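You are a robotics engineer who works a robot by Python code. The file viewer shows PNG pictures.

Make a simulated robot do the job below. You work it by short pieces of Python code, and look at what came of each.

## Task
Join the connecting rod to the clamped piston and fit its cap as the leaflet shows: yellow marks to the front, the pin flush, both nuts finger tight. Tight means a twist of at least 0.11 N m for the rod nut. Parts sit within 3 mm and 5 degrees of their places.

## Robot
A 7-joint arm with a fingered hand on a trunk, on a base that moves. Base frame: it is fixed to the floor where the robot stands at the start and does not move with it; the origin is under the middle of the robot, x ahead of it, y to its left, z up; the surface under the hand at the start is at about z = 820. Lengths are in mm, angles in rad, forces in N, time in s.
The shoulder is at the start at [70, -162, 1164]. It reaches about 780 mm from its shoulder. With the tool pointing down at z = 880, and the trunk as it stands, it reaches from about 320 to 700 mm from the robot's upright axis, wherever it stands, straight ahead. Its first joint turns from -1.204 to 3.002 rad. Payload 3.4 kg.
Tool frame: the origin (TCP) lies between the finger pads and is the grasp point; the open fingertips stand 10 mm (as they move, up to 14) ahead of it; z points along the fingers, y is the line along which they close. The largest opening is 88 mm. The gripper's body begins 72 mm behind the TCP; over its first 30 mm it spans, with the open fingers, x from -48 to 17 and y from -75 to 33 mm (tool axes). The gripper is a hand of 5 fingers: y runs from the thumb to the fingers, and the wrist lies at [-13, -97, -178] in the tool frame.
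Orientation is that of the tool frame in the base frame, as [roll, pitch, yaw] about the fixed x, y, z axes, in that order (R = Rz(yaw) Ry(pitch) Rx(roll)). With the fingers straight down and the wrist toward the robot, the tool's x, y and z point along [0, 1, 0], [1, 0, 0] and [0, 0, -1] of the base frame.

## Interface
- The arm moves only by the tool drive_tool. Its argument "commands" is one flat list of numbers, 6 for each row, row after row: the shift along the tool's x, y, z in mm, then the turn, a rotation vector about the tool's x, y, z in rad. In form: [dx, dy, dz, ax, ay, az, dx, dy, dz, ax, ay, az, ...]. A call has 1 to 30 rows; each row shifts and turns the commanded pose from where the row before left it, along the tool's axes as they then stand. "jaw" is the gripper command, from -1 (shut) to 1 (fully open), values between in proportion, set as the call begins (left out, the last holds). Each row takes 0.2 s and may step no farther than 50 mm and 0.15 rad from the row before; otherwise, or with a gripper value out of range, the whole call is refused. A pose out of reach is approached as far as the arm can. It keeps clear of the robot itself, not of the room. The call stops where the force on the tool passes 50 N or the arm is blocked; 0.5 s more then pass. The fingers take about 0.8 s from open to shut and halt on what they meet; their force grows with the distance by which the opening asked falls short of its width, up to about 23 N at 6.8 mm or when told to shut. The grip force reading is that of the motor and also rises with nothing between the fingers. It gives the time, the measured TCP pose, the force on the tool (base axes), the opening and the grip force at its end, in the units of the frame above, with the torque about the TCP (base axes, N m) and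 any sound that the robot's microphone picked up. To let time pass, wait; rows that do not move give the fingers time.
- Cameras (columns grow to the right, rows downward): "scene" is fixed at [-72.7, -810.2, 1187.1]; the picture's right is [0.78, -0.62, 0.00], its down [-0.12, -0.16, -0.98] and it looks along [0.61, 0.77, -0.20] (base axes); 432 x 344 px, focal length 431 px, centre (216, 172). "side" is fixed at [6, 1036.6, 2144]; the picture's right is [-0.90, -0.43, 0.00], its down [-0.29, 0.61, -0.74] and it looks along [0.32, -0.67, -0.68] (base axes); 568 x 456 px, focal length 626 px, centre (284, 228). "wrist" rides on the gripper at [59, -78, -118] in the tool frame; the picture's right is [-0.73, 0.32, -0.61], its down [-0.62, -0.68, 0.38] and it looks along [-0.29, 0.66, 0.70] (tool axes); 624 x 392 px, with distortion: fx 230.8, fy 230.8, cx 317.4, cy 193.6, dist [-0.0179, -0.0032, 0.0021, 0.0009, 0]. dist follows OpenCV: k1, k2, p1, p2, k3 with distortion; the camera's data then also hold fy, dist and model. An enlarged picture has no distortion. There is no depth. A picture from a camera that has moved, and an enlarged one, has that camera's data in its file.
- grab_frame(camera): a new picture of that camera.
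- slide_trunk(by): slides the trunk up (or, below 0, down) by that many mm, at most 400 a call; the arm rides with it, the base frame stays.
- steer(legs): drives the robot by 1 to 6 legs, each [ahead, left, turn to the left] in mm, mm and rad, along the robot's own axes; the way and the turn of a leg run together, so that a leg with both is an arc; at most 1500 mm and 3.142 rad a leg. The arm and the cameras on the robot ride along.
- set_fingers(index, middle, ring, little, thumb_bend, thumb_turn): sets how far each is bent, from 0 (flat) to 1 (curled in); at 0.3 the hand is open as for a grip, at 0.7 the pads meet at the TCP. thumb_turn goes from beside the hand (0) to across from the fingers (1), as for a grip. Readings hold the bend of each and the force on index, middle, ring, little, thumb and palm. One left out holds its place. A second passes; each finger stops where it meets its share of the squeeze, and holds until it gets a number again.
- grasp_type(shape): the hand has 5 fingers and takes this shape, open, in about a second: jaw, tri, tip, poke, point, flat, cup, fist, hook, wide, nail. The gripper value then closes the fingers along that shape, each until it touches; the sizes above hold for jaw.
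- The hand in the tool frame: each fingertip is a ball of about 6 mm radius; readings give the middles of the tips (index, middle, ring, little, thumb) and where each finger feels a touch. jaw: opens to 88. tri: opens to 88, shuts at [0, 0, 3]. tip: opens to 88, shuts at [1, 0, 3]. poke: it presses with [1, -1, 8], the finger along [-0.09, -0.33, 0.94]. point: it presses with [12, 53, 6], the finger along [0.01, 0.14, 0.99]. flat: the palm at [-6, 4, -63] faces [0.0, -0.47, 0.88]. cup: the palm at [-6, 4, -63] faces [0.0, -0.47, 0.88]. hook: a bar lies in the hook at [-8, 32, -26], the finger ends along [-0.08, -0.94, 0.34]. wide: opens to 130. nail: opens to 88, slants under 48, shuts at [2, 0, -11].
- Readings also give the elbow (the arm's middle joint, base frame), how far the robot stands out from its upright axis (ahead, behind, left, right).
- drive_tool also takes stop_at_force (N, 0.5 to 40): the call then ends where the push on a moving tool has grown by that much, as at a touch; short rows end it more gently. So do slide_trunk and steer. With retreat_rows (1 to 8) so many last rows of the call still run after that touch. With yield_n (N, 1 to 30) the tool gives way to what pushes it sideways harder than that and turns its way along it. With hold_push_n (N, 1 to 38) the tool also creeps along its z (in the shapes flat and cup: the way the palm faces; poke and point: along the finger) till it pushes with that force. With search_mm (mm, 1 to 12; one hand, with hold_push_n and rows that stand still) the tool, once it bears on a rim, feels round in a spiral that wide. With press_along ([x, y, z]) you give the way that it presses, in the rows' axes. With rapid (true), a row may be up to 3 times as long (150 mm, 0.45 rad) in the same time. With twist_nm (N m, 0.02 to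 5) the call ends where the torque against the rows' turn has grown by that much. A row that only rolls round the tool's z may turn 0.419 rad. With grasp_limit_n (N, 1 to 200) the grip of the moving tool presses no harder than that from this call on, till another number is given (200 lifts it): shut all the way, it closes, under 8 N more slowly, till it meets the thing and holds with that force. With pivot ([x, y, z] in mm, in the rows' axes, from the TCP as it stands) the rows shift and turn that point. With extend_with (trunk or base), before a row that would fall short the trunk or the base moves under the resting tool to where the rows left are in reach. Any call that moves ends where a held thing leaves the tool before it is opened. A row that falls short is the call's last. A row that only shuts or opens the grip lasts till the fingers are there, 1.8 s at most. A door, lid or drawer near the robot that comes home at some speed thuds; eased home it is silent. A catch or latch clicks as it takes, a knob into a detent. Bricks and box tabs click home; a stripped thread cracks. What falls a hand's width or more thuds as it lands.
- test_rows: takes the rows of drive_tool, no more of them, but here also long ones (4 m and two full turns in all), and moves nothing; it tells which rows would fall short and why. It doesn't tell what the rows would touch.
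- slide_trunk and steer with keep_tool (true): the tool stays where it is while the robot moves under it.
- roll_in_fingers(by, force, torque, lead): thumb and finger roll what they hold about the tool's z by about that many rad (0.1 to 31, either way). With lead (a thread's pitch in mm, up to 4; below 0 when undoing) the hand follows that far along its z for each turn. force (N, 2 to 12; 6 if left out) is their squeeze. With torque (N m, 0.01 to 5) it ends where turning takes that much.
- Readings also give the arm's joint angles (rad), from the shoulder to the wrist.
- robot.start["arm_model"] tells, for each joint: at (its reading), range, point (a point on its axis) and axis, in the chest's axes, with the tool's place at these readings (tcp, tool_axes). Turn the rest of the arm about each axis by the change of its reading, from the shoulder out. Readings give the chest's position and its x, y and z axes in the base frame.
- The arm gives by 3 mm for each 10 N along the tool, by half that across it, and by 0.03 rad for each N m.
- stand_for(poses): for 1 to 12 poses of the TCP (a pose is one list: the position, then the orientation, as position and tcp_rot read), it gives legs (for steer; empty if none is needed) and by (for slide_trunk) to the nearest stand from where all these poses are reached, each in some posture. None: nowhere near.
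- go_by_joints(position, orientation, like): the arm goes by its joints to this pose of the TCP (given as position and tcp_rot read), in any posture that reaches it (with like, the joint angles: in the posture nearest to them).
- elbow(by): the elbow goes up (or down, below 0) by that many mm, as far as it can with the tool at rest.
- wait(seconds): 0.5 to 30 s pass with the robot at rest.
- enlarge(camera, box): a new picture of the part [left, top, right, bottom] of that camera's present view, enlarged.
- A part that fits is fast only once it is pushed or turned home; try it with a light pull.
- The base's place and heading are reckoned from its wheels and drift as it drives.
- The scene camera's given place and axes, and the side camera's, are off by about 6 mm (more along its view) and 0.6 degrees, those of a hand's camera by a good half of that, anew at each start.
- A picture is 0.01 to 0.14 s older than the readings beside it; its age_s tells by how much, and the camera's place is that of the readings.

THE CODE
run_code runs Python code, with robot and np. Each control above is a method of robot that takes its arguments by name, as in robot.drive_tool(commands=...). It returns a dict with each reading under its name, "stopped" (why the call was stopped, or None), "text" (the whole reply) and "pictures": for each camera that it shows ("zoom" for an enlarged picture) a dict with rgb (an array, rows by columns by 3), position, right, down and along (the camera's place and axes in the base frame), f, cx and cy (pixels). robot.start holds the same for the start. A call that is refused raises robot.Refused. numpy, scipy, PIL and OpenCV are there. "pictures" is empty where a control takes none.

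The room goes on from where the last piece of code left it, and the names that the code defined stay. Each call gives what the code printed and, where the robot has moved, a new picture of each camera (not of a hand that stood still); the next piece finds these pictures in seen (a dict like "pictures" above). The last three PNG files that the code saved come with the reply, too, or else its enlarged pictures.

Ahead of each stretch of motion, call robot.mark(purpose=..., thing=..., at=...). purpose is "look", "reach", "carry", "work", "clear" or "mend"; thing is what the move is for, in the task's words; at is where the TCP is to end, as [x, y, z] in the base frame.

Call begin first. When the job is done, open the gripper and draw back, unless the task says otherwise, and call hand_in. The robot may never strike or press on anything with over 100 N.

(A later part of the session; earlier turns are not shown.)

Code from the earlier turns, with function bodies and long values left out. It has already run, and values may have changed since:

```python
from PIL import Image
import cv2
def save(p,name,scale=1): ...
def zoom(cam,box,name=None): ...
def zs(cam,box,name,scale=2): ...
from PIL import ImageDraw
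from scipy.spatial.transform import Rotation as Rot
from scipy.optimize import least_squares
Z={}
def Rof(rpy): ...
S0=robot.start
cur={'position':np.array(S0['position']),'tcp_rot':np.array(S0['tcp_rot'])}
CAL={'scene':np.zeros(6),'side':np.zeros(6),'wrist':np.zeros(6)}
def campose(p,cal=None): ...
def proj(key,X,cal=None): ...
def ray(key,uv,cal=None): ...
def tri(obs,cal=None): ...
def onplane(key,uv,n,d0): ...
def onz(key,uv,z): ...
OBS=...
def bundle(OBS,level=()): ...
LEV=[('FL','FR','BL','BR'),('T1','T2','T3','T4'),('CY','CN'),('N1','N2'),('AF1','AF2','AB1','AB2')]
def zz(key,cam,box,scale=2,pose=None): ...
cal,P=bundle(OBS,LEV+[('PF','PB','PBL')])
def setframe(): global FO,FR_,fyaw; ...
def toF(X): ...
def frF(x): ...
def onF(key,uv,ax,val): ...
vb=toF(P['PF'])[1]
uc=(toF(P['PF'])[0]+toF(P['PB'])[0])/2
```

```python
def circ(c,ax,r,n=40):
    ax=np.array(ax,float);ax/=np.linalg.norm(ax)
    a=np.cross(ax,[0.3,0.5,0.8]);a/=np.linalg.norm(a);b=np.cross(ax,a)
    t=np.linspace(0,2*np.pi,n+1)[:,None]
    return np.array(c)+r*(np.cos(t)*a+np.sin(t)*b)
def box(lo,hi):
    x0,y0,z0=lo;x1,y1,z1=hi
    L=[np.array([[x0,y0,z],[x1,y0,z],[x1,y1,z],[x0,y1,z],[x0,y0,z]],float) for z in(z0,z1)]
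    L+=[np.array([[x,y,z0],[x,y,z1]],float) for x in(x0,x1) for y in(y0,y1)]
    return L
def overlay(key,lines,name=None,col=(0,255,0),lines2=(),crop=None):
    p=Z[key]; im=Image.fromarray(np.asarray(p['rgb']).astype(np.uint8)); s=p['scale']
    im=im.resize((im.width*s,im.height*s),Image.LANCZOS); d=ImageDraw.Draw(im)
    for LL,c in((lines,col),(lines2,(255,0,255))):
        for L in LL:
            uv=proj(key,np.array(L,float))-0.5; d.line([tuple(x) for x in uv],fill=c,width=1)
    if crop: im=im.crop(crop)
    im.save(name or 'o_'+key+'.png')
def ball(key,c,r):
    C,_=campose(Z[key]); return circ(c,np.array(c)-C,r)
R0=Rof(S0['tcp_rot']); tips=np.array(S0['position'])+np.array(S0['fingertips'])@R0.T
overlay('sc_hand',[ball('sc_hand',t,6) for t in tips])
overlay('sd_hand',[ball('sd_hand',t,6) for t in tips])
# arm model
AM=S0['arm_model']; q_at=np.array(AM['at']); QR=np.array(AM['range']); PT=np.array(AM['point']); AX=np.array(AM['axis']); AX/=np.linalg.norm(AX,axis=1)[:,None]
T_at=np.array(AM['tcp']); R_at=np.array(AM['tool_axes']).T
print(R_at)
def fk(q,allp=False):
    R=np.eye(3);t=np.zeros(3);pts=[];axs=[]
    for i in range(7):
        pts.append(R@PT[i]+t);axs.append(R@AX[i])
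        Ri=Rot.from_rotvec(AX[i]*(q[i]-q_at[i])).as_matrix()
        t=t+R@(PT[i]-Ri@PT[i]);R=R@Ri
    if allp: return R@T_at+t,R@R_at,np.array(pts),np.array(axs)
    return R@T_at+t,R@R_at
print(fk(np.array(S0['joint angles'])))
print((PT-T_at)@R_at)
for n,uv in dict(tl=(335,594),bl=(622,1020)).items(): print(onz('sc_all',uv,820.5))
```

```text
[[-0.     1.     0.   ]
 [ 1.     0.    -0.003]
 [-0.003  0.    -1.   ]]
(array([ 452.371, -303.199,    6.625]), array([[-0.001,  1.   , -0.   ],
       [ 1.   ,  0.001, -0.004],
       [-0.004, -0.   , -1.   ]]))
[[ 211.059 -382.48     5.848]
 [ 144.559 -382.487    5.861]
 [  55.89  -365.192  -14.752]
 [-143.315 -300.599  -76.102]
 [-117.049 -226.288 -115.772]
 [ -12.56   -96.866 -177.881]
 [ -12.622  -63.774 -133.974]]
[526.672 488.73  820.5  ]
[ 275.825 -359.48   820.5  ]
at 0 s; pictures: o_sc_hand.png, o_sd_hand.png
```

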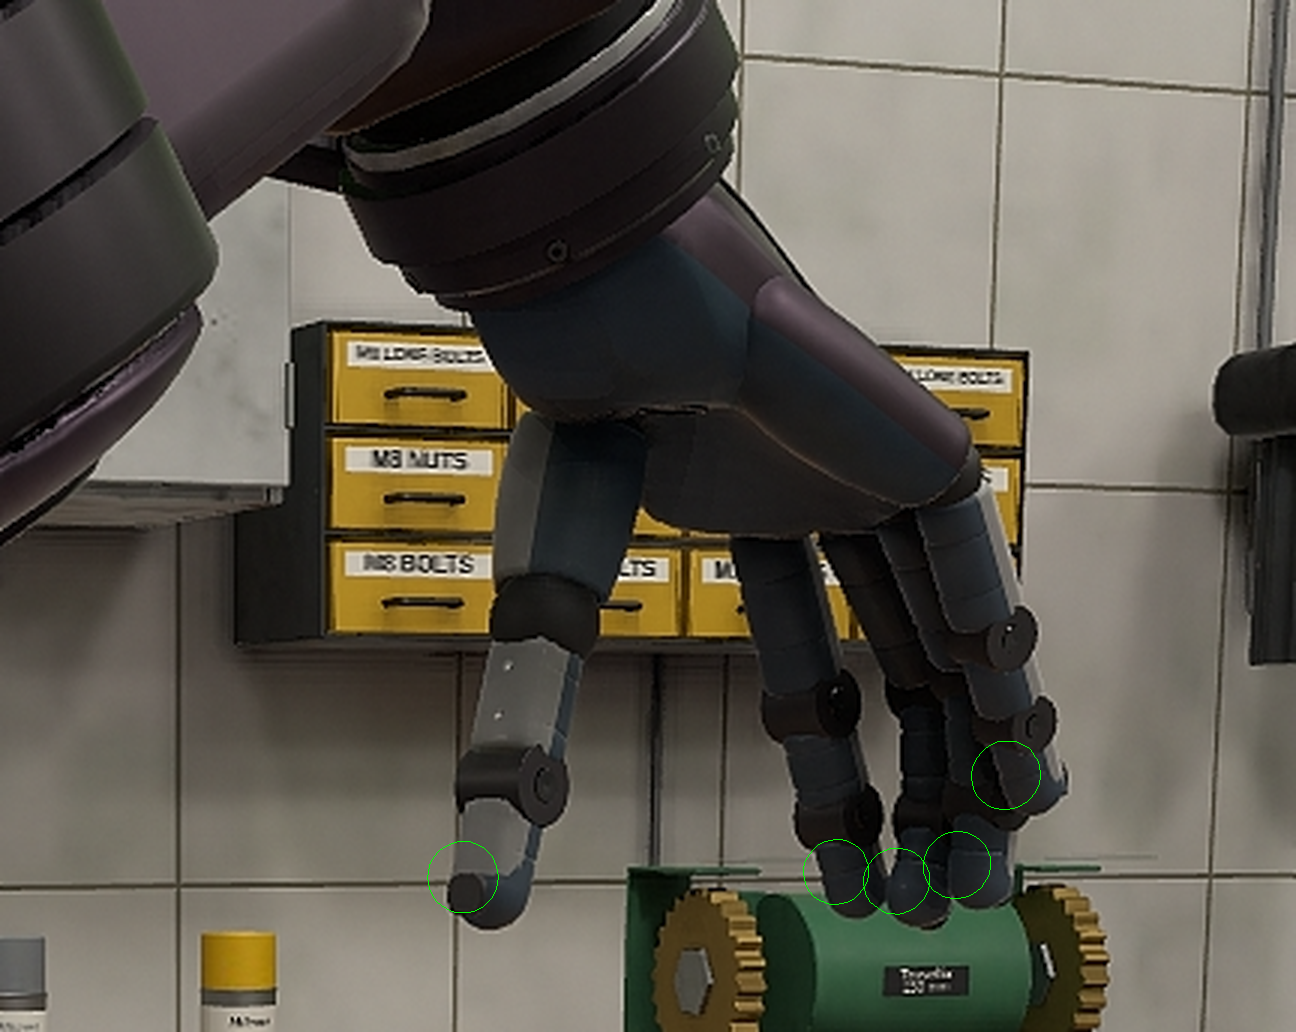

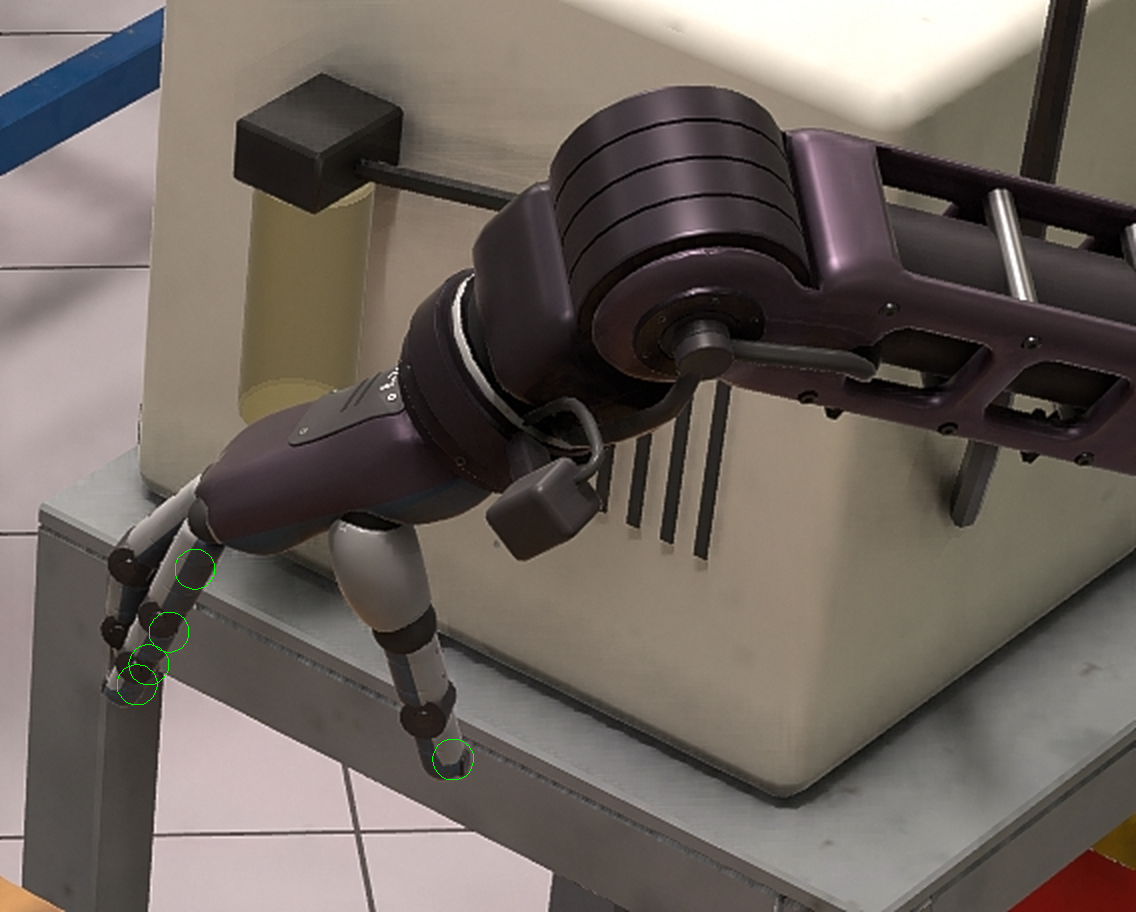

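```python
zz('wr_tips','wrist',[250,130,420,335],2,pose='p0')
overlay('wr_tips',[ball('wr_tips',t,6) for t in tips])
# rod model: frame a (small->big), b (to yellow), c ; origin at split face centre
def rod_lines():
    L=[]
    for s in(1,-1):
        L+=box((-24,s*32-9,-10),(0,s*32+9,10))
        L+=[circ((a,s*32,0),(1,0,0),4) for a in(0,22,39)]
    L+=[circ((-RL,0,c),(0,0,1),r) for c in(-10,10) for r in(10,14)]
    L+=[circ((0,0,c),(0,0,1),22)[:] for c in(-10,10)]
    return L
RL=125
mid=(P['SY']+P['SN'])/2; a=mid-P['EYE'];a[2]=0;print(np.linalg.norm(a),np.linalg.norm(P['SY']-P['SN']));a/=np.linalg.norm(a)
c=np.array([0,0,-1.]);b=np.cross(c,a);Rrod=np.array([a,b,c]).T
Orod=P['EYE']+a*RL; Orod[2]=mid[2]
print(Orod,Rrod,np.degrees(np.arctan2(-a[1],-a[0])))
overlay('sd_rod',[l@Rrod.T+Orod for l in rod_lines()])
overlay('sc_rod',[l@Rrod.T+Orod for l in rod_lines()])
```

```text
163.9432260654466 63.887671326520255
[527.443  95.17  829.111] [[-0.995  0.098  0.   ]
 [ 0.098  0.995  0.   ]
 [ 0.     0.    -1.   ]] -5.650953905120632
at 0 s; pictures: o_wr_tips.png, o_sd_rod.png, o_sc_rod.png
```

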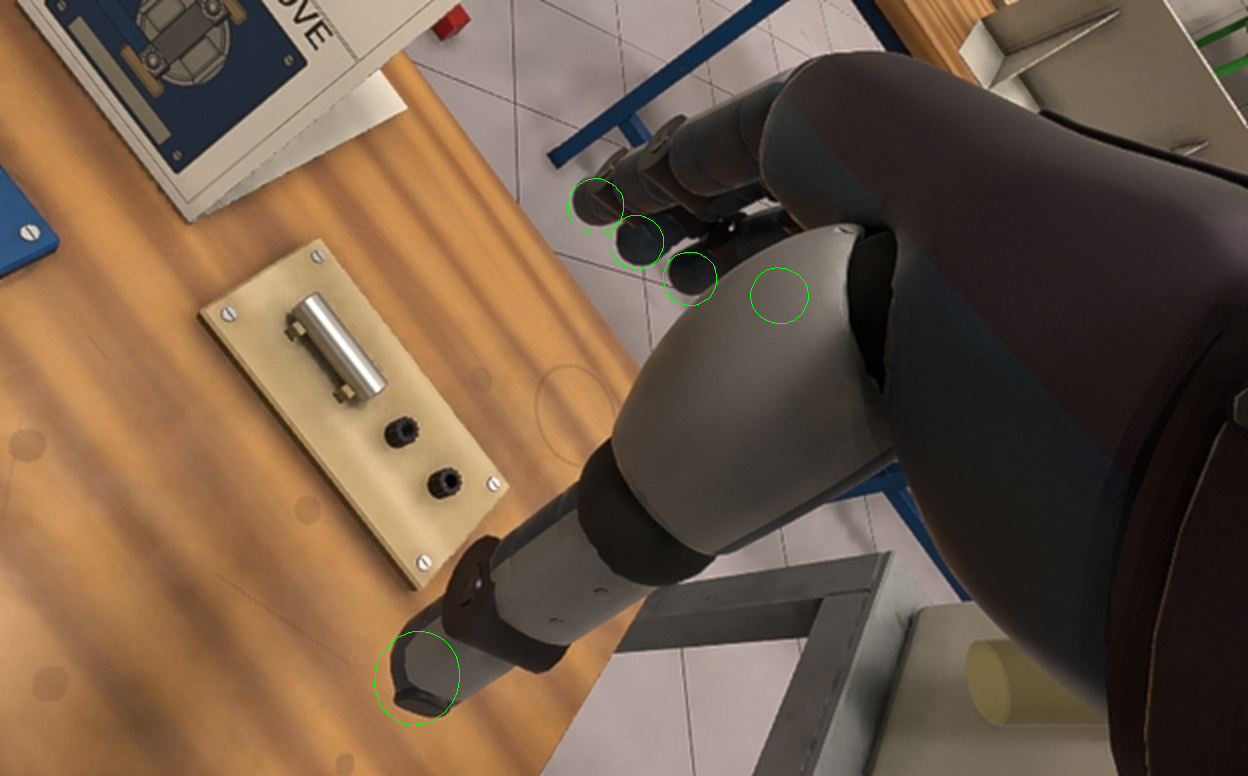

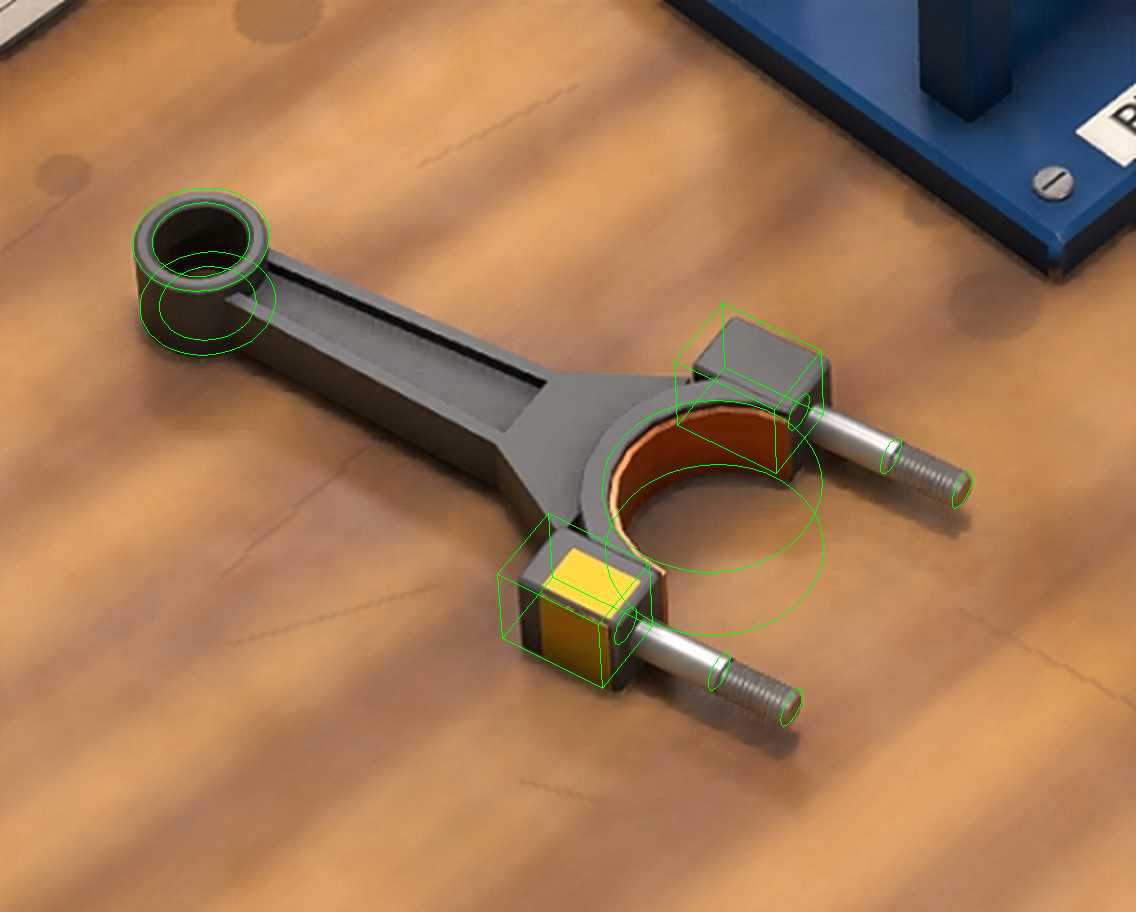

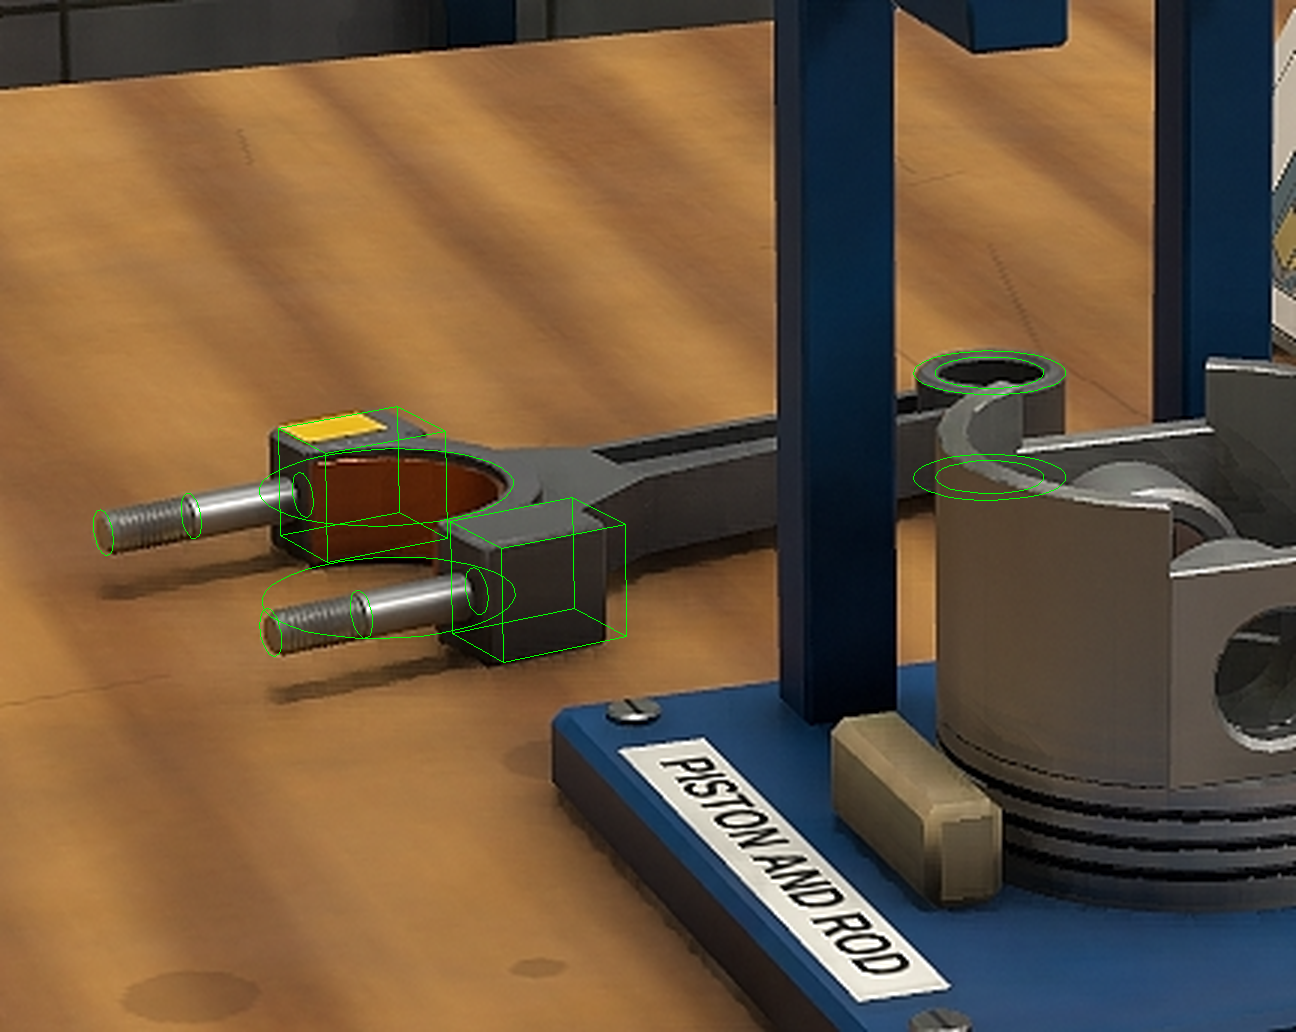

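```python
KNOWN=[]  # (key, uv, world point, sigma mm)
for k,d in {'sc_hand':{0:(852,886),1:(918,893),2:(980,875),3:(1034,784),4:(494,895)},
            'sd_hand':{4:(445,760),0:(126,688)},
            'wr_tips':{0:(600,202),1:(640,241),2:(692,271),4:(425,668)}}.items():
    for i,uv in d.items(): KNOWN.append((k,uv,tips[i].copy(),0.8))
for k in Z:
    if Z[k]['pose'] is None: Z[k]['pose']='p0'
PC={}  # per-pose correction of the hand (world shift, world rotvec about tcp)
def campose(p,cal=None):
    cal=CAL if cal is None else cal
    if 'Rc' not in p:
        Rc=np.array([p['right'],p['down'],p['along']]).T
        U,_,Vt=np.linalg.svd(Rc); p['Rc']=U@Vt
    Rc=p['Rc']; c=cal[p['cam']]
    C=np.array(p['position'])+Rc@c[:3]; R=Rc@Rot.from_rotvec(c[3:]).as_matrix()
    if p['cam']=='wrist' and p.get('pose') in cal:
        e=cal[p['pose']]; Re=Rot.from_rotvec(e[3:]).as_matrix(); t=p['tcp'][0]
        C=t+Re@(C-t)+e[:3]; R=Re@R
    return C,R
def bundle(OBS,level=(),ps=(0.4,0.002)):
    names=list(OBS); X0=np.array([tri(OBS[n])[0] for n in names])
    poses=sorted({Z[k]['pose'] for o in OBS.values() for k in o if Z[k]['cam']=='wrist'})
    cams=['scene','side','wrist']+poses; nc=len(cams)
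    def unpack(x): return {c:x[6*i:6*i+6] for i,c in enumerate(cams)}, x[6*nc:].reshape(-1,3)
    bykey={}
    for i,n in enumerate(names):
        for k,uv in OBS[n].items(): bykey.setdefault(k,[]).append((i,uv))
    def res(x):
        cal,X=unpack(x); r=[]
        for c in cams[:3]:
            s=0.55 if c=='wrist' else 1
            r+=list(cal[c][:3]/(np.array([4,4,8])*s))+list(cal[c][3:]/(0.007*s))
        for c in poses: r+=list(cal[c][:3]/ps[0])+list(cal[c][3:]/ps[1])
        for k,l in bykey.items():
            r+=list(((proj(k,X[[i for i,_ in l]],cal)-np.array([uv for _,uv in l]))/1.5).ravel())
        for k,uv,W,s in KNOWN:
            cc={c:cal[c] for c in cams[:3]}
            C,d=ray(k,uv,cc); r+=list(np.cross(W-C,d)/s)
        for grp in level:
            zs_=np.array([X[names.index(g),2] for g in grp]); r+=list((zs_-zs_.mean())/0.1)
        return np.array(r)
    s=least_squares(res,np.r_[np.concatenate([CAL.get(c,np.zeros(6)) for c in cams]),X0.ravel()],x_scale=np.r_[np.tile([1,1,1,.001,.001,.001],nc),np.ones(X0.size)])
    cal,X=unpack(s.x); print('rms',np.sqrt(np.mean(s.fun**2)))
    return cal,dict(zip(names,X))
LEV+=[('PF','PB','PBL')]
cal,P=bundle(OBS,LEV); CAL.update(cal); print(CAL); setframe()
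for n,o in OBS.items(): print(n,P[n],toF(P[n]),tri(o)[1].max().round(2))
for k,uv,W,s in KNOWN:
    C,d=ray(k,uv); print(k,(W-C)-d*((W-C)@d))
```

```text
rms 0.472439850497836
{'scene': array([-0.611,  2.272,  5.765,  0.006,  0.002,  0.003]), 'side': array([ 1.844, -3.19 ,  3.868,  0.001,  0.001, -0.002]), 'wrist': array([-1.304,  0.083, -9.997, -0.003,  0.003,  0.002]), 'p0': array([-0.144,  0.137,  0.088, -0.001, -0.   , -0.001])}
[534.222 -94.851   0.   ] [-17.939 -17.967]
FL [499.495 -11.167 837.324] [-58.831  68.905 837.324] 0.18
FR [ 457.024 -142.299  837.376] [-58.814 -68.933 837.376] 0.32
BL [611.457 -47.448 837.36 ] [ 58.864  68.901 837.36 ] 0.03
BR [ 568.911 -178.488  837.354] [ 58.78  -68.873 837.354] 0.12
T1 [ 596.43 -278.52  835.23] [ 115.793 -155.551  835.23 ] 0.1
T2 [ 660.838 -299.366  835.228] [ 183.491 -155.529  835.228] 0.15
T3 [ 541.848 -447.357  835.248] [ 115.91  -332.992  835.248] 0.12
T4 [ 606.403 -468.275  835.215] [ 183.77  -332.993  835.215] 0.13
N1 [ 595.879 -397.178  847.893] [ 151.844 -268.602  847.893] 0.17
N2 [ 585.472 -435.584  847.926] [ 153.782 -308.345  847.926] 0.19
CY [ 399.647 -197.975  843.949] [ -96.235 -139.584  843.949] 0.03
CN [ 336.364 -189.671  843.962] [-158.997 -151.191  843.962] 0.09
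EYE [647.707  82.468 843.206] [ 53.304 203.665 843.206] 0.25
SY [488.45  130.387 832.953] [-112.97   200.162  832.953] 0.1
SN [482.326  67.09  832.934] [-99.285 138.06  832.934] 0.01
AF1 [ 496.219 -101.151  972.616] [-34.21  -17.707 972.616] 0.38
AF2 [ 510.041 -105.649  972.629] [-19.675 -17.726 972.629] 0.18
AB1 [ 557.073 -120.838  972.617] [ 29.749 -17.678 972.617] 0.64
AB2 [ 570.668 -125.424  972.617] [ 44.096 -17.851 972.617] 0.49
PF [ 510.995 -127.602  897.304] [-12.001 -38.316 897.304] 0.27
PB [ 543.972 -138.113  897.303] [ 22.611 -38.15  897.303] 0.14
PFl [ 510.471 -128.434  887.365] [-12.243 -39.269 887.365] 0.05
PBl [ 543.199 -139.254  887.403] [ 22.227 -39.474 887.403] 0.01
PBL [563.968 -74.572 897.319] [ 22.048  28.46  897.319] 0.11
BORE [ 527.474 -133.489  869.479] [  5.49  -38.837 869.479] 0.02
sc_hand [ 0.687 -0.769  0.346]
sc_hand [ 0.087 -0.105 -0.084]
sc_hand [-0.046  0.043 -0.465]
sc_hand [-0.507  0.631 -0.674]
sc_hand [-0.96   0.94   0.767]
sd_hand [ 0.277  0.177 -0.13 ]
sd_hand [-0.128 -0.456  0.558]
wr_tips [-0.266 -0.285 -0.156]
wr_tips [0.249 0.296 0.1  ]
wr_tips [-0.617 -0.557 -0.297]
wr_tips [1.069 0.054 0.27 ]
at 0 s; pictures: none, as the robot has not moved
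```

```python
def rpy(R): return Rot.from_matrix(R).as_euler('xyz')
def pose6(p,R): return [float(x) for x in list(p)+list(rpy(R))]
def Ryz(y,z):
    y=np.array(y,float);z=np.array(z,float);z/=np.linalg.norm(z);y-=z*(y@z);y/=np.linalg.norm(y);return np.array([np.cross(y,z),y,z]).T
UP=np.array([0,0,1.])
def upd_rod():
    global Orod,Rrod,U,V
    mid=(P['SY']+P['SN'])/2; a=mid-P['EYE'];a[2]=0;a/=np.linalg.norm(a)
    c=np.array([0,0,-1.]);b=np.cross(c,a);Rrod=np.array([a,b,c]).T
    Orod=(P['EYE']+a*127+mid-a*37)/2; Orod[2]=mid[2]
    U=FR_[:,0];V=FR_[:,1]
upd_rod()
RrodT=np.array([UP,-U,-V]).T; OrodT=frF([5,-5,869.5+127])
def grasp_in_rod(th,sg):
    return Ryz([0,sg,0],[-np.sin(th),0,np.cos(th)])
def ik(p,R,chest=(0,-2.6,1163.3),yaw=0,q0=None,n=8,seed=0):
    Rc=Rot.from_euler('z',yaw).as_matrix(); pl=Rc.T@(p-np.array(chest)); Rl=Rc.T@R
    rng=np.random.default_rng(seed); out=[]
    mid=QR.mean(1); half=(QR[:,1]-QR[:,0])/2
    def res(q):
        t,Rr=fk(q); return np.r_[(t-pl),Rot.from_matrix(Rr@Rl.T).as_rotvec()*200,((q-mid)/half)**3*0.5]
    for i in range(n):
        qq=np.clip((np.array(S0['joint angles']) if q0 is None else q0) if i==0 else rng.uniform(QR[:,0],QR[:,1]),QR[:,0]+.01,QR[:,1]-.01)
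        s=least_squares(res,qq,bounds=(QR[:,0],QR[:,1]),max_nfev=60)
        if np.linalg.norm(s.fun[:6])<1.5: out.append((np.min(half-np.abs(s.x-mid)),s.x,Rc@fk(s.x,True)[2][3]+chest))
    return out
for sg in(-1,1):
  for th in(0,30,45,60):
    G=grasp_in_rod(np.radians(th),sg); g=np.array([-11,0,0])
    A=pose6(Orod+Rrod@g,Rrod@G); B=pose6(OrodT+RrodT@g,RrodT@G); B2=pose6(OrodT+RrodT@g+UP*50,RrodT@G)
    print(sg,th)
    for L in([A],[B,B2],[A,B,B2]):
        r=robot.stand_for(poses=L); print('   ',r['text'].replace('\n',' ')[:200])
```

```text
code16:31: UserWarning: Gimbal lock detected. Setting third angle to zero since it is not possible to uniquely determine all angles.
  A=pose6(Orod+Rrod@g,Rrod@G); B=pose6(OrodT+RrodT@g,RrodT@G); B2=pose6(OrodT+RrodT@g+UP*50,RrodT@G)
-1 0
    legs: [[150.0, 75.0, 0.0]] by: 0.0
    legs: [[0.0, 150.0, 0.0]] by: -100.0
    legs: [[75.0, 225.0, 0.0]] by: 0.0
-1 30
    legs: [[75.0, 75.0, 0.0]] by: 0.0
    legs: [[0.0, 225.0, 0.0]] by: 0.0
    legs: [[0.0, 225.0, 0.0]] by: 0.0
-1 45
    legs: [[0.0, 75.0, 0.0]] by: -100.0
    legs: [] by: 0.0
    legs: [[0.0, 75.0, 0.0]] by: -100.0
-1 60
    legs: [[0.0, 225.0, 0.0]] by: 0.0
    legs: [] by: 0.0
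    legs: [[0.0, 225.0, 0.0]] by: 0.0
1 0
    legs: [[75.0, 0.0, 0.0]] by: 0.0
    legs: [[225.0, 300.0, 0.0]] by: 0.0
    legs: [[225.0, 300.0, 0.0]] by: 0.0
1 30
    legs: [] by: 0.0
    legs: [[300.0, 0.0, 0.0]] by: 100.0
    legs: [[300.0, 0.0, 0.0]] by: 100.0
1 45
    legs: [] by: 0.0
    legs: [[300.0, 0.0, 0.0]] by: 0.0
    legs: [[300.0, 0.0, 0.0]] by: 0.0
1 60
    legs: [] by: 0.0
    legs: [[150.0, 150.0, 0.0]] by: 100.0
    legs: [[150.0, 150.0, 0.0]] by: 100.0
at 0 s; pictures: scene, wrist, side
```

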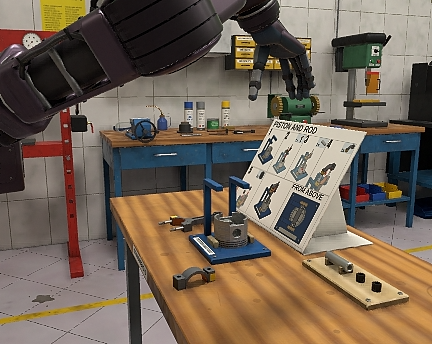

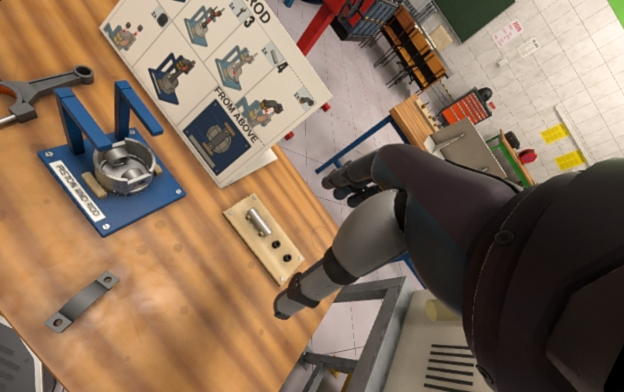

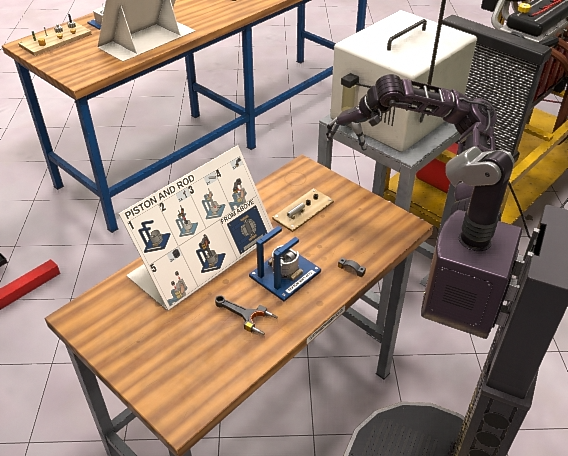

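```python
import time
KK=[np.array([[0,-a[2],a[1]],[a[2],0,-a[0]],[-a[1],a[0],0]]) for a in AX]; KK2=[k@k for k in KK]; I3=np.eye(3)
def fk(q,allp=False):
    R=I3;t=np.zeros(3);pts=np.zeros((7,3));axs=np.zeros((7,3)); d=q-q_at; s=np.sin(d);c=1-np.cos(d)
    for i in range(7):
        pts[i]=R@PT[i]+t;axs[i]=R@AX[i]
        R=R@(I3+s[i]*KK[i]+c[i]*KK2[i]); t=pts[i]-R@PT[i]
    if allp: return R@T_at+t,R@R_at,pts,axs
    return R@T_at+t,R@R_at
QM=QR.mean(1);QH=(QR[:,1]-QR[:,0])/2
def ik1(pl,Rl,q,it=60):
    q=q.copy()
    for k in range(it):
        t,R,pts,axs=fk(q,True)
        e=np.r_[pl-t,cv2.Rodrigues(Rl@R.T)[0].ravel()*200]
        J=np.r_[np.cross(axs,t-pts).T,axs.T*200]
        Ji=J.T@np.linalg.inv(J@J.T+np.eye(6)*25)
        m=QH-np.abs(q-QM); g=-np.sign(q-QM)*np.exp(-np.maximum(m,0)/0.2)*0.3
        dq=Ji@e+(np.eye(7)-np.linalg.pinv(J)@J)@g*(1 if k<it-8 else 0)
        n=np.abs(dq).max()
        if n>0.4:dq*=0.4/n
        q=np.clip(q+dq,QR[:,0],QR[:,1])
    return q,np.linalg.norm(e)
QS=np.array(S0['joint angles'])
def margin(p,R,st,q0=None,it=40):
    Rc=Rot.from_euler('z',st[2]).as_matrix(); ch=np.array([st[0],st[1],1163.3+st[3]])
    q,e=ik1(Rc.T@(p-ch),Rc.T@R,QS if q0 is None else q0,it)
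    m=QH-np.abs(q-QM)
    return (m.min() if e<2 else -e/100),q,Rc@fk(q,True)[2][3]+ch
def Rdown(psi,tilt=0):
    y=np.array([np.cos(psi),np.sin(psi),0]); x=np.cross(y,-UP); return Ryz(y,-UP*np.cos(tilt)+x*np.sin(tilt))
def rodposes(th):
    G=grasp_in_rod(np.radians(th),-1); g=np.array([-11,0,0])
    return [(Orod+Rrod@g,Rrod@G),(OrodT+RrodT@g+UP*55,RrodT@G),(OrodT+RrodT@g,RrodT@G)]
t0=time.time()
for th in(30,40):
  print('theta',th)
  for st in [(0,0,0,0),(0,100,0,0),(30,150,0,0),(30,150,0,-100),(60,225,0,0),(60,225,-.3,0),(60,225,0,-100),(60,225,0,100),(90,300,0,0),(90,300,-.3,0),(90,300,-.3,-100),(0,0,.6,0),(0,0,.9,0),(0,0,.9,-100),(120,400,-.3,0),(120,400,-.6,0)]:
    print(st,[ (round(m,2),int(np.argmin(QH-np.abs(q-QM)))+1) for m,q,_ in [margin(p,R,st) for p,R in rodposes(th)]])
print(time.time()-t0)
```

```text
theta 30
(0, 0, 0, 0) [(np.float64(-0.54), 2), (np.float64(-0.64), 3), (np.float64(-0.68), 3)]
(0, 100, 0, 0) [(np.float64(0.0), 6), (np.float64(-0.57), 3), (np.float64(-0.6), 3)]
(30, 150, 0, 0) [(np.float64(0.04), 6), (np.float64(-0.68), 3), (np.float64(-0.73), 3)]
(30, 150, 0, -100) [(np.float64(0.08), 6), (np.float64(-0.62), 3), (np.float64(-0.65), 3)]
(60, 225, 0, 0) [(np.float64(0.02), 3), (np.float64(-0.97), 3), (np.float64(-0.99), 3)]
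(60, 225, -0.3, 0) [(np.float64(0.05), 6), (np.float64(-0.06), 3), (np.float64(-0.18), 3)]
(60, 225, 0, -100) [(np.float64(0.03), 3), (np.float64(-0.88), 3), (np.float64(-0.93), 3)]
(60, 225, 0, 100) [(np.float64(0.01), 6), (np.float64(-0.98), 3), (np.float64(-0.9), 3)]
(90, 300, 0, 0) [(np.float64(-0.22), 3), (np.float64(-1.26), 3), (np.float64(-1.2), 3)]
(90, 300, -0.3, 0) [(np.float64(0.05), 6), (np.float64(-0.19), 3), (np.float64(-0.29), 3)]
(90, 300, -0.3, -100) [(np.float64(0.09), 3), (np.float64(0.0), 6), (np.float64(-0.09), 3)]
(0, 0, 0.6, 0) [(np.float64(0.0), 6), (np.float64(-1.98), 3), (np.float64(-1.83), 3)]
(0, 0, 0.9, 0) [(np.float64(-0.24), 3), (np.float64(-3.59), 1), (np.float64(-3.82), 1)]
(0, 0, 0.9, -100) [(np.float64(-0.87), 3), (np.float64(-3.43), 1), (np.float64(-3.48), 1)]
(120, 400, -0.3, 0) [(np.float64(0.0), 6), (np.float64(-0.06), 6), (np.float64(-0.08), 6)]
(120, 400, -0.6, 0) [(np.float64(0.09), 6), (np.float64(0.11), 6), (np.float64(0.09), 6)]
theta 40
(0, 0, 0, 0) [(np.float64(-0.61), 2), (np.float64(-0.15), 3), (np.float64(-0.17), 3)]
(0, 100, 0, 0) [(np.float64(0.0), 6), (np.float64(-0.14), 3), (np.float64(-0.15), 3)]
(30, 150, 0, 0) [(np.float64(0.0), 6), (np.float64(-0.29), 3), (np.float64(-0.31), 3)]
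(30, 150, 0, -100) [(np.float64(0.05), 6), (np.float64(-0.27), 3), (np.float64(-0.27), 3)]
(60, 225, 0, 0) [(np.float64(-0.26), 3), (np.float64(-0.58), 3), (np.float64(-0.57), 3)]
(60, 225, -0.3, 0) [(np.float64(0.0), 6), (np.float64(0.05), 6), (np.float64(0.04), 6)]
(60, 225, 0, -100) [(np.float64(0.0), 3), (np.float64(-0.55), 3), (np.float64(-0.57), 3)]
(60, 225, 0, 100) [(np.float64(-0.24), 3), (np.float64(-0.54), 3), (np.float64(-0.44), 3)]
(90, 300, 0, 0) [(np.float64(-0.68), 3), (np.float64(-0.82), 3), (np.float64(-0.71), 3)]
(90, 300, -0.3, 0) [(np.float64(-0.12), 3), (np.float64(0.03), 6), (np.float64(0.01), 6)]
(90, 300, -0.3, -100) [(np.float64(0.03), 3), (np.float64(0.05), 6), (np.float64(0.04), 6)]
(0, 0, 0.6, 0) [(np.float64(-0.25), 3), (np.float64(-1.76), 3), (np.float64(-1.58), 3)]
(0, 0, 0.9, 0) [(np.float64(-0.51), 3), (np.float64(-4.34), 1), (np.float64(-4.11), 6)]
(0, 0, 0.9, -100) [(np.float64(-1.03), 3), (np.float64(-3.33), 1), (np.float64(-3.4), 1)]
(120, 400, -0.3, 0) [(np.float64(-0.34), 3), (np.float64(0.04), 6), (np.float64(0.05), 6)]
(120, 400, -0.6, 0) [(np.float64(0.02), 6), (np.float64(0.19), 6), (np.float64(0.18), 6)]
2.8758275508880615
at 0 s; pictures: none, as the robot has not moved
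```

```python
def branches(p,R,st,n=30,seed=1):
    rng=np.random.default_rng(seed); out=[]
    for i in range(n):
        m,q,el=margin(p,R,st,QS if i==0 else rng.uniform(QR[:,0],QR[:,1]),it=50)
        if m>=0 and not any(np.abs(q-o[1]).max()<0.5 for o in out): out.append((m,q,el))
    return out
for th,st in[(30,(0,225,0,0)),(45,(0,75,0,-100)),(45,(0,0,0,0)),(35,(120,400,-.6,0))]:
    print('==',th,st)
    for p,R in rodposes(th)[::2]:
        for m,q,el in branches(p,R,st): print('  ',round(float(m),2),q.round(2),el.round(0))
        print()
```

```text
== 30 (0, 225, 0, 0)
   0.05 [ 1.7   0.12 -2.49  1.61 -1.91  1.37  0.34] [ 379.   45. 1183.]
   0.06 [ 1.71  0.11 -2.51  1.61  1.24 -1.35 -2.8 ] [ 379.   48. 1185.]

   0.11 [ 0.68 -0.29  0.31  1.66 -1.25 -1.27 -0.62] [280. 145. 949.]
   0.11 [ 0.69 -0.3   0.32  1.66  1.89  1.26  2.52] [280. 147. 950.]

== 45 (0, 75, 0, -100)
   0.0 [ 1.95 -0.37 -2.51  1.49 -1.56  1.41  0.52] [ 340.   44. 1146.]
   0.0 [ 1.95 -0.37 -2.51  1.49  1.58 -1.41 -2.63] [ 340.   44. 1146.]

   0.0 [ 2.33  0.12 -2.55  1.63 -1.57  1.41 -1.93] [ 311. -104. 1258.]
   0.0 [ 2.33  0.12 -2.55  1.63  1.57 -1.41  1.22] [ 311. -104. 1258.]

== 45 (0, 0, 0, 0)

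   0.0 [ 2.07 -0.11 -2.54  1.49 -1.56  1.41 -1.73] [ 349. -110. 1290.]
   0.0 [ 2.07 -0.11 -2.54  1.49  1.58 -1.41  1.41] [ 349. -110. 1290.]

== 35 (120, 400, -0.6, 0)
   0.06 [ 1.68  0.04 -2.46  1.83 -2.37  1.36  0.32] [ 347.   60. 1176.]
   0.07 [ 0.13 -0.3  -0.34  1.83 -0.78 -1.34  1.47] [197. 276. 877.]
   0.06 [ 1.71  0.   -2.5   1.83  0.79 -1.32 -2.78] [ 352.   68. 1184.]
   0.08 [ 0.12 -0.31 -0.33  1.83  2.36  1.34 -1.67] [198. 278. 878.]

   0.13 [ 1.91  0.34 -2.35  1.6  -2.38  1.28 -2.17] [ 279.   -1. 1244.]
   0.11 [ 0.68 -0.24 -0.03  1.6  -0.74 -1.3  -0.73] [303. 171. 948.]
   0.12 [ 1.9   0.35 -2.32  1.6   0.75 -1.29  0.96] [ 277.   -4. 1241.]
   0.13 [ 0.68 -0.27  0.    1.6   2.38  1.28  2.38] [306. 178. 949.]
at 0 s; pictures: none, as the robot has not moved
```

```python
e1=np.array([526.7,488.7]);e2=np.array([275.8,-359.5]);ed=(e1-e2)/np.linalg.norm(e1-e2);en=np.array([ed[1],-ed[0]])
print('edge dist',e1@en, 'table corner along',e1@ed)
qa=np.array([1.68,0.04,-2.46,1.83,-2.37,1.36,0.32]);qb=np.array([1.91,0.34,-2.35,1.6,-2.38,1.28,-2.17])
res=[];t0=time.time()
for th in(35,):
  ps=rodposes(th)
  for al in(150,250,350,450):
    for dist in(330,400,470):
      xy=ed*al+en*(e1@en-dist)
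      for yaw in(0,-.3,-.6,-.9):
        for dz in(-100,0,100,200):
            st=(xy[0],xy[1],yaw,dz)
            ms=[margin(*ps[0],st,qa,30)[0]]
            if ms[0]<0.03: continue
            ms+=[margin(*ps[1],st,qb,30)[0],margin(*ps[2],st,qb,30)[0]]
            res.append((min(ms),th,al,dist,np.round(st,2),np.round(ms,2)))
res.sort(key=lambda r:-r[0])
for al in(150,250,350,450):
    for r in [r for r in res if r[2]==al][:6]: print(r[1:])
print(time.time()-t0)
```

```text
edge dist 366.4454105268382 table corner along 618.0277834400466
(35, 150, 470, array([-56.75, 173.21,   0.  , 100.  ]), array([ 0.07, -0.03,  0.  ]))
(35, 150, 470, array([-56.75, 173.21,   0.  ,   0.  ]), array([ 0.04, -0.07, -0.03]))
(35, 150, 470, array([ -56.75,  173.21,    0.  , -100.  ]), array([ 0.05, -0.15, -0.1 ]))
(35, 150, 400, array([ 10.37, 153.36,   0.  , 200.  ]), array([ 0.12, -0.28, -0.1 ]))
(35, 150, 400, array([  10.37,  153.36,    0.  , -100.  ]), array([ 0.06, -0.4 , -0.41]))
(35, 150, 330, array([  77.5,  133.5,    0. , -100. ]), array([ 0.08, -0.44, -0.47]))
(35, 250, 470, array([-28.39, 269.11,  -0.3 , 100.  ]), array([0.12, 0.08, 0.1 ]))
(35, 250, 470, array([-28.39, 269.11,  -0.3 ,   0.  ]), array([0.08, 0.07, 0.07]))
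(35, 250, 470, array([ -28.39,  269.11,   -0.3 , -100.  ]), array([0.1 , 0.07, 0.07]))
(35, 250, 470, array([-28.39, 269.11,   0.  , 200.  ]), array([0.28, 0.05, 0.11]))
(35, 250, 400, array([  38.74,  249.25,   -0.3 , -100.  ]), array([0.1 , 0.04, 0.04]))
(35, 250, 400, array([ 38.74, 249.25,  -0.3 ,   0.  ]), array([0.04, 0.03, 0.01]))
(35, 350, 470, array([ -0.02, 365.  ,  -0.3 , 200.  ]), array([0.32, 0.24, 0.33]))
(35, 350, 470, array([ -0.02, 365.  ,  -0.6 , 100.  ]), array([0.18, 0.27, 0.29]))
(35, 350, 470, array([  -0.02,  365.  ,   -0.6 , -100.  ]), array([0.16, 0.22, 0.23]))
(35, 350, 400, array([ 67.1 , 345.14,  -0.6 , 200.  ]), array([0.16, 0.16, 0.24]))
(35, 350, 470, array([ -0.02, 365.  ,  -0.3 , 100.  ]), array([0.16, 0.15, 0.19]))
(35, 350, 470, array([ -0.02, 365.  ,   0.  , 200.  ]), array([0.3 , 0.15, 0.24]))
(35, 450, 470, array([ 28.34, 460.89,  -0.6 , 100.  ]), array([0.3 , 0.42, 0.41]))
(35, 450, 470, array([ 28.34, 460.89,  -0.3 , 100.  ]), array([0.25, 0.31, 0.31]))
(35, 450, 470, array([ 28.34, 460.89,  -0.3 , 200.  ]), array([0.24, 0.28, 0.29]))
(35, 450, 470, array([ 28.34, 460.89,  -0.6 ,   0.  ]), array([0.23, 0.3 , 0.38]))
(35, 450, 400, array([ 95.47, 441.03,  -0.9 , 100.  ]), array([0.22, 0.3 , 0.25]))
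(35, 450, 400, array([  95.47,  441.03,   -0.9 , -100.  ]), array([0.21, 0.2 , 0.32]))
4.343496561050415
at 0 s; pictures: none, as the robot has not moved
```

```python
D=np.radians
pinC=frF([150,-203,852])
job={'pinpick':(pinC,Rdown(fyaw)),'pinin':(frF([5,-52,869]),Rdown(fyaw)),'pinpush':(frF([5,-45,869]),Rdown(fyaw,D(25))),
 'cappick':((P['CY']+P['CN'])/2+UP*6,Rdown(D(-97.5))),'capplace':(frF([5,-5,1025]),Rdown(fyaw+np.pi/2)),
 'cappick2':((P['CY']+P['CN'])/2+UP*6,Rdown(D(82.5))),'capplace2':(frF([5,-5,1025]),Rdown(fyaw-np.pi/2)),
 'nutpick':(P['N2'],Rdown(fyaw+D(45))),'nutF':(frF([-27,-5,1030]),Rdown(fyaw+np.pi/2)),'nutB':(frF([37,-5,1030]),Rdown(fyaw+np.pi/2))}
print(list(job))
qn=np.array([1.7,0.7,-1.9,1.6,-1.6,1.0,-1.5])
res=[]
for al in(-100,0,100,200):
    for dist in(320,370,430):
      xy=ed*al+en*(e1@en-dist)
      for yaw in(0.3,0,-.3,-.6):
        for dz in(0,75,150):
            st=(xy[0],xy[1],yaw,dz)
            ms=[margin(*job[k],st,qn,30)[0] for k in job]
            res.append((min(ms[:5]+ms[7:]),al,dist,np.round(st,2),np.round(ms,2)))
res.sort(key=lambda r:-r[0])
for r in res[:25]: print(r[1:])
st=(0,0,0,0);print(np.round([margin(*job[k],st,qn,30)[0] for k in job],2))
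```

```text
['pinpick', 'pinin', 'pinpush', 'cappick', 'capplace', 'cappick2', 'capplace2', 'nutpick', 'nutF', 'nutB']
(-100, 320, array([  16.17, -109.07,    0.  ,    0.  ]), array([ 0.5 ,  0.24,  0.18,  0.12, -0.76, -0.51, -1.16, -1.06, -0.5 , -1.04]))
(-100, 320, array([  16.17, -109.07,    0.3 ,  150.  ]), array([ 0.21,  0.21, -0.68,  0.1 , -0.71,  0.22, -0.16,  0.24, -0.17, -1.06]))
(-100, 320, array([  16.17, -109.07,    0.3 ,    0.  ]), array([ 0.46,  0.12,  0.09,  0.06, -0.57, -0.59, -0.89, -1.24, -0.31, -0.81]))
(-100, 320, array([  16.17, -109.07,    0.  ,   75.  ]), array([ 0.44,  0.23,  0.  ,  0.1 , -0.85,  0.04, -0.81, -1.47, -0.54, -1.14]))
(-100, 320, array([  16.17, -109.07,    0.3 ,   75.  ]), array([ 0.33,  0.14, -0.28,  0.08, -0.63,  0.06, -0.47, -1.47, -0.31, -0.91]))
(-100, 320, array([  16.17, -109.07,   -0.3 ,    0.  ]), array([ 0.56,  0.29,  0.28,  0.1 , -1.15, -1.2 , -2.05, -1.37, -0.84, -1.49]))
(-100, 370, array([-31.77, -94.88,   0.3 ,   0.  ]), array([ 0.57,  0.19,  0.17,  0.05, -0.96, -1.43, -1.22, -1.59, -0.7 , -1.22]))
(-100, 370, array([-31.77, -94.88,   0.  ,   0.  ]), array([ 0.6 ,  0.29,  0.27,  0.1 , -1.21, -1.43, -1.78, -1.7 , -0.91, -1.54]))
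(0, 320, array([ 44.54, -13.17,   0.  ,   0.  ]), array([ 0.58,  0.19,  0.13,  0.03, -0.98, -1.89, -0.45, -1.95, -0.75, -1.21]))
(-100, 370, array([-31.77, -94.88,   0.  ,  75.  ]), array([ 0.62,  0.32,  0.09,  0.09, -1.33, -1.69, -1.39, -2.11, -1.01, -1.67]))
(-100, 370, array([-31.77, -94.88,   0.3 ,  75.  ]), array([ 0.5 ,  0.24, -0.03,  0.08, -1.07, -1.61, -0.79, -2.14, -0.79, -1.35]))
(-100, 320, array([  16.17, -109.07,   -0.3 ,   75.  ]), array([ 0.59,  0.28,  0.11,  0.06, -1.26, -1.41, -1.79, -2.18, -0.93, -1.62]))
(-100, 370, array([-31.77, -94.88,  -0.3 ,   0.  ]), array([ 0.54,  0.34,  0.39,  0.07, -1.76, -1.65, -1.74, -2.24, -1.33, -2.14]))
(-100, 430, array([-89.31, -77.87,   0.3 ,   0.  ]), array([ 0.64,  0.3 ,  0.3 ,  0.03, -1.49, -1.93, -1.62, -2.26, -1.18, -1.87]))
(-100, 370, array([-31.77, -94.88,  -0.3 ,  75.  ]), array([ 0.27,  0.33,  0.23,  0.05, -1.91, -1.97, -1.44, -2.25, -1.45, -2.29]))
(0, 320, array([ 44.54, -13.17,  -0.6 ,   0.  ]), array([ 0.45,  0.32,  0.36,  0.1 , -1.7 , -2.07, -1.75, -2.32, -1.37, -2.19]))
(0, 370, array([-3.41,  1.01, -0.3 ,  0.  ]), array([ 0.67,  0.37,  0.36,  0.1 , -1.71, -2.14, -1.17, -2.45, -1.39, -2.18]))
(-100, 430, array([-89.31, -77.87,   0.3 ,  75.  ]), array([ 0.65,  0.37,  0.12,  0.07, -1.63, -2.2 , -1.21, -2.46, -1.31, -2.01]))
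(-100, 370, array([-31.77, -94.88,   0.  , 150.  ]), array([ 0.57,  0.36, -0.14,  0.08, -1.55, -2.14, -0.85, -2.51, -1.18, -1.94]))
(-100, 430, array([-89.31, -77.87,   0.  ,   0.  ]), array([ 0.59,  0.37,  0.42,  0.07, -1.97, -1.89, -1.55, -2.15, -1.49, -2.55]))
(0, 320, array([ 44.54, -13.17,   0.3 ,   0.  ]), array([ 0.51,  0.06,  0.02, -0.3 , -0.96, -2.1 , -0.71, -2.59, -0.74, -1.15]))
(0, 370, array([-3.41,  1.01,  0.  ,  0.  ]), array([ 0.64,  0.28,  0.25,  0.04, -1.36, -2.13, -0.82, -2.6 , -1.1 , -1.63]))
(-100, 370, array([-31.77, -94.88,   0.3 , 150.  ]), array([ 0.45,  0.27, -0.42,  0.1 , -1.25,  0.12, -0.47, -2.6 , -0.91, -1.55]))
(-100, 320, array([  16.17, -109.07,   -0.3 ,  150.  ]), array([ 0.47,  0.31, -0.1 ,  0.02, -1.47, -1.89, -9.65, -2.63, -1.09, -1.89]))
(0, 320, array([ 44.54, -13.17,  -0.3 ,   0.  ]), array([ 0.61,  0.3 ,  0.23,  0.11, -1.25, -1.87, -0.57, -2.64, -0.99, -1.52]))
[ 0.63  0.27  0.24  0.04 -1.33 -2.12 -0.79 -2.85 -1.08 -1.6 ]
at 0 s; pictures: none, as the robot has not moved
```

```python
def track(way,st,q0,n=6,verbose=False):
    q=q0.copy(); out=[]
    m,q,el=margin(*way[0],st,q,40); out.append(m)
    for (p0,R0_),(p1,R1) in zip(way[:-1],way[1:]):
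        rv=Rot.from_matrix(R1@R0_.T).as_rotvec(); ms=[]
        for s in np.linspace(0,1,n+1)[1:]:
            m,q,el=margin(p0+(p1-p0)*s,Rot.from_rotvec(rv*s).as_matrix()@R0_,st,q,16); ms.append(m)
        out.append(min(ms))
        if verbose: print(np.round(min(ms),2),q.round(2),el.round(0))
    return np.array(out)
cp=(P['CY']+P['CN'])/2
way=[job['pinpick'],job['pinin'],job['pinpush'],(cp+UP*80,Rdown(D(-80))),job['cappick'],(cp+UP*80,Rdown(D(-140))),(cp+UP*150,Rdown(D(-220))),(frF([5,-5,1080]),Rdown(D(-288))),job['capplace'],(P['N2'],Rdown(D(-300))),job['nutF'],job['nutB']]
res=[]
for al in(-100,0,100):
    for dist in(320,370,430):
      xy=ed*al+en*(e1@en-dist)
      for yaw in(0.3,0,-.3):
        for dz in(0,75,150):
            st=(xy[0],xy[1],yaw,dz)
            ms=track(way,st,qn,4)
            res.append((ms.min(),al,dist,np.round(st,2),np.round(ms,2)))
res.sort(key=lambda r:-r[0])
for r in res[:15]: print(r[1:])
```

```text
(-100, 320, array([  16.17, -109.07,    0.  ,    0.  ]), array([0.49, 0.22, 0.18, 0.14, 0.12, 0.1 , 0.09, 0.37, 0.4 , 0.41, 0.22, 0.32]))
(-100, 320, array([  16.17, -109.07,    0.  ,   75.  ]), array([0.44, 0.21, 0.  , 0.09, 0.09, 0.12, 0.15, 0.38, 0.38, 0.33, 0.18, 0.3 ]))
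(-100, 370, array([-31.77, -94.88,   0.3 ,   0.  ]), array([0.56, 0.17, 0.17, 0.  , 0.01, 0.  , 0.  , 0.19, 0.35, 0.19, 0.17, 0.26]))
(-100, 320, array([  16.17, -109.07,    0.3 ,    0.  ]), array([ 0.45,  0.11,  0.08,  0.  ,  0.04,  0.06,  0.06,  0.17,  0.16,  0.32, -0.12,  0.07]))
(-100, 320, array([  16.17, -109.07,    0.3 ,   75.  ]), array([ 0.33,  0.12, -0.29,  0.  ,  0.03,  0.1 ,  0.14,  0.11,  0.13,  0.37, -0.25, -0.06]))
(-100, 370, array([-31.77, -94.88,   0.  ,  75.  ]), array([ 0.64,  0.28,  0.09,  0.09,  0.09,  0.06,  0.06,  0.35,  0.49, -0.44,  0.38,  0.45]))
(0, 370, array([-3.41,  1.01,  0.  ,  0.  ]), array([ 0.67,  0.23,  0.24,  0.01,  0.02,  0.01, -0.04,  0.12,  0.49, -0.46,  0.26,  0.44]))
(-100, 370, array([-31.77, -94.88,   0.3 , 150.  ]), array([ 0.45,  0.22, -0.44,  0.  ,  0.06,  0.11,  0.14,  0.38,  0.39, -0.51,  0.2 ,  0.31]))
(0, 320, array([ 44.54, -13.17,  -0.3 ,  75.  ]), array([ 0.6 ,  0.26,  0.06,  0.08,  0.07,  0.1 ,  0.11,  0.33,  0.49, -0.6 ,  0.34,  0.53]))
(100, 320, array([72.9 , 82.72, -0.3 ,  0.  ]), array([ 0.67,  0.26,  0.31,  0.02,  0.01,  0.04, -0.03,  0.08,  0.48, -0.63,  0.02,  0.42]))
(0, 320, array([ 44.54, -13.17,   0.3 ,  75.  ]), array([ 0.33,  0.09, -0.49, -0.73, -0.49,  0.01,  0.  ,  0.16,  0.26, -0.15,  0.14,  0.21]))
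(0, 370, array([-3.41,  1.01,  0.  , 75.  ]), array([ 0.68,  0.28,  0.07,  0.  ,  0.02,  0.06,  0.05,  0.23,  0.52, -0.74,  0.2 ,  0.54]))
(-100, 320, array([  16.17, -109.07,   -0.3 ,  150.  ]), array([ 0.47,  0.32, -0.1 ,  0.06,  0.02,  0.03,  0.08,  0.43,  0.43, -0.76, -0.03,  0.4 ]))
(-100, 430, array([-89.31, -77.87,   0.  ,   0.  ]), array([ 0.59,  0.34,  0.42,  0.09,  0.07, -0.19, -0.36,  0.08,  0.33, -0.84, -0.27,  0.13]))
(-100, 370, array([-31.77, -94.88,  -0.3 ,  75.  ]), array([ 0.27,  0.34,  0.23,  0.11,  0.05, -0.03, -0.07,  0.26,  0.35, -0.88, -0.27,  0.22]))
at 0 s; pictures: none, as the robot has not moved
```

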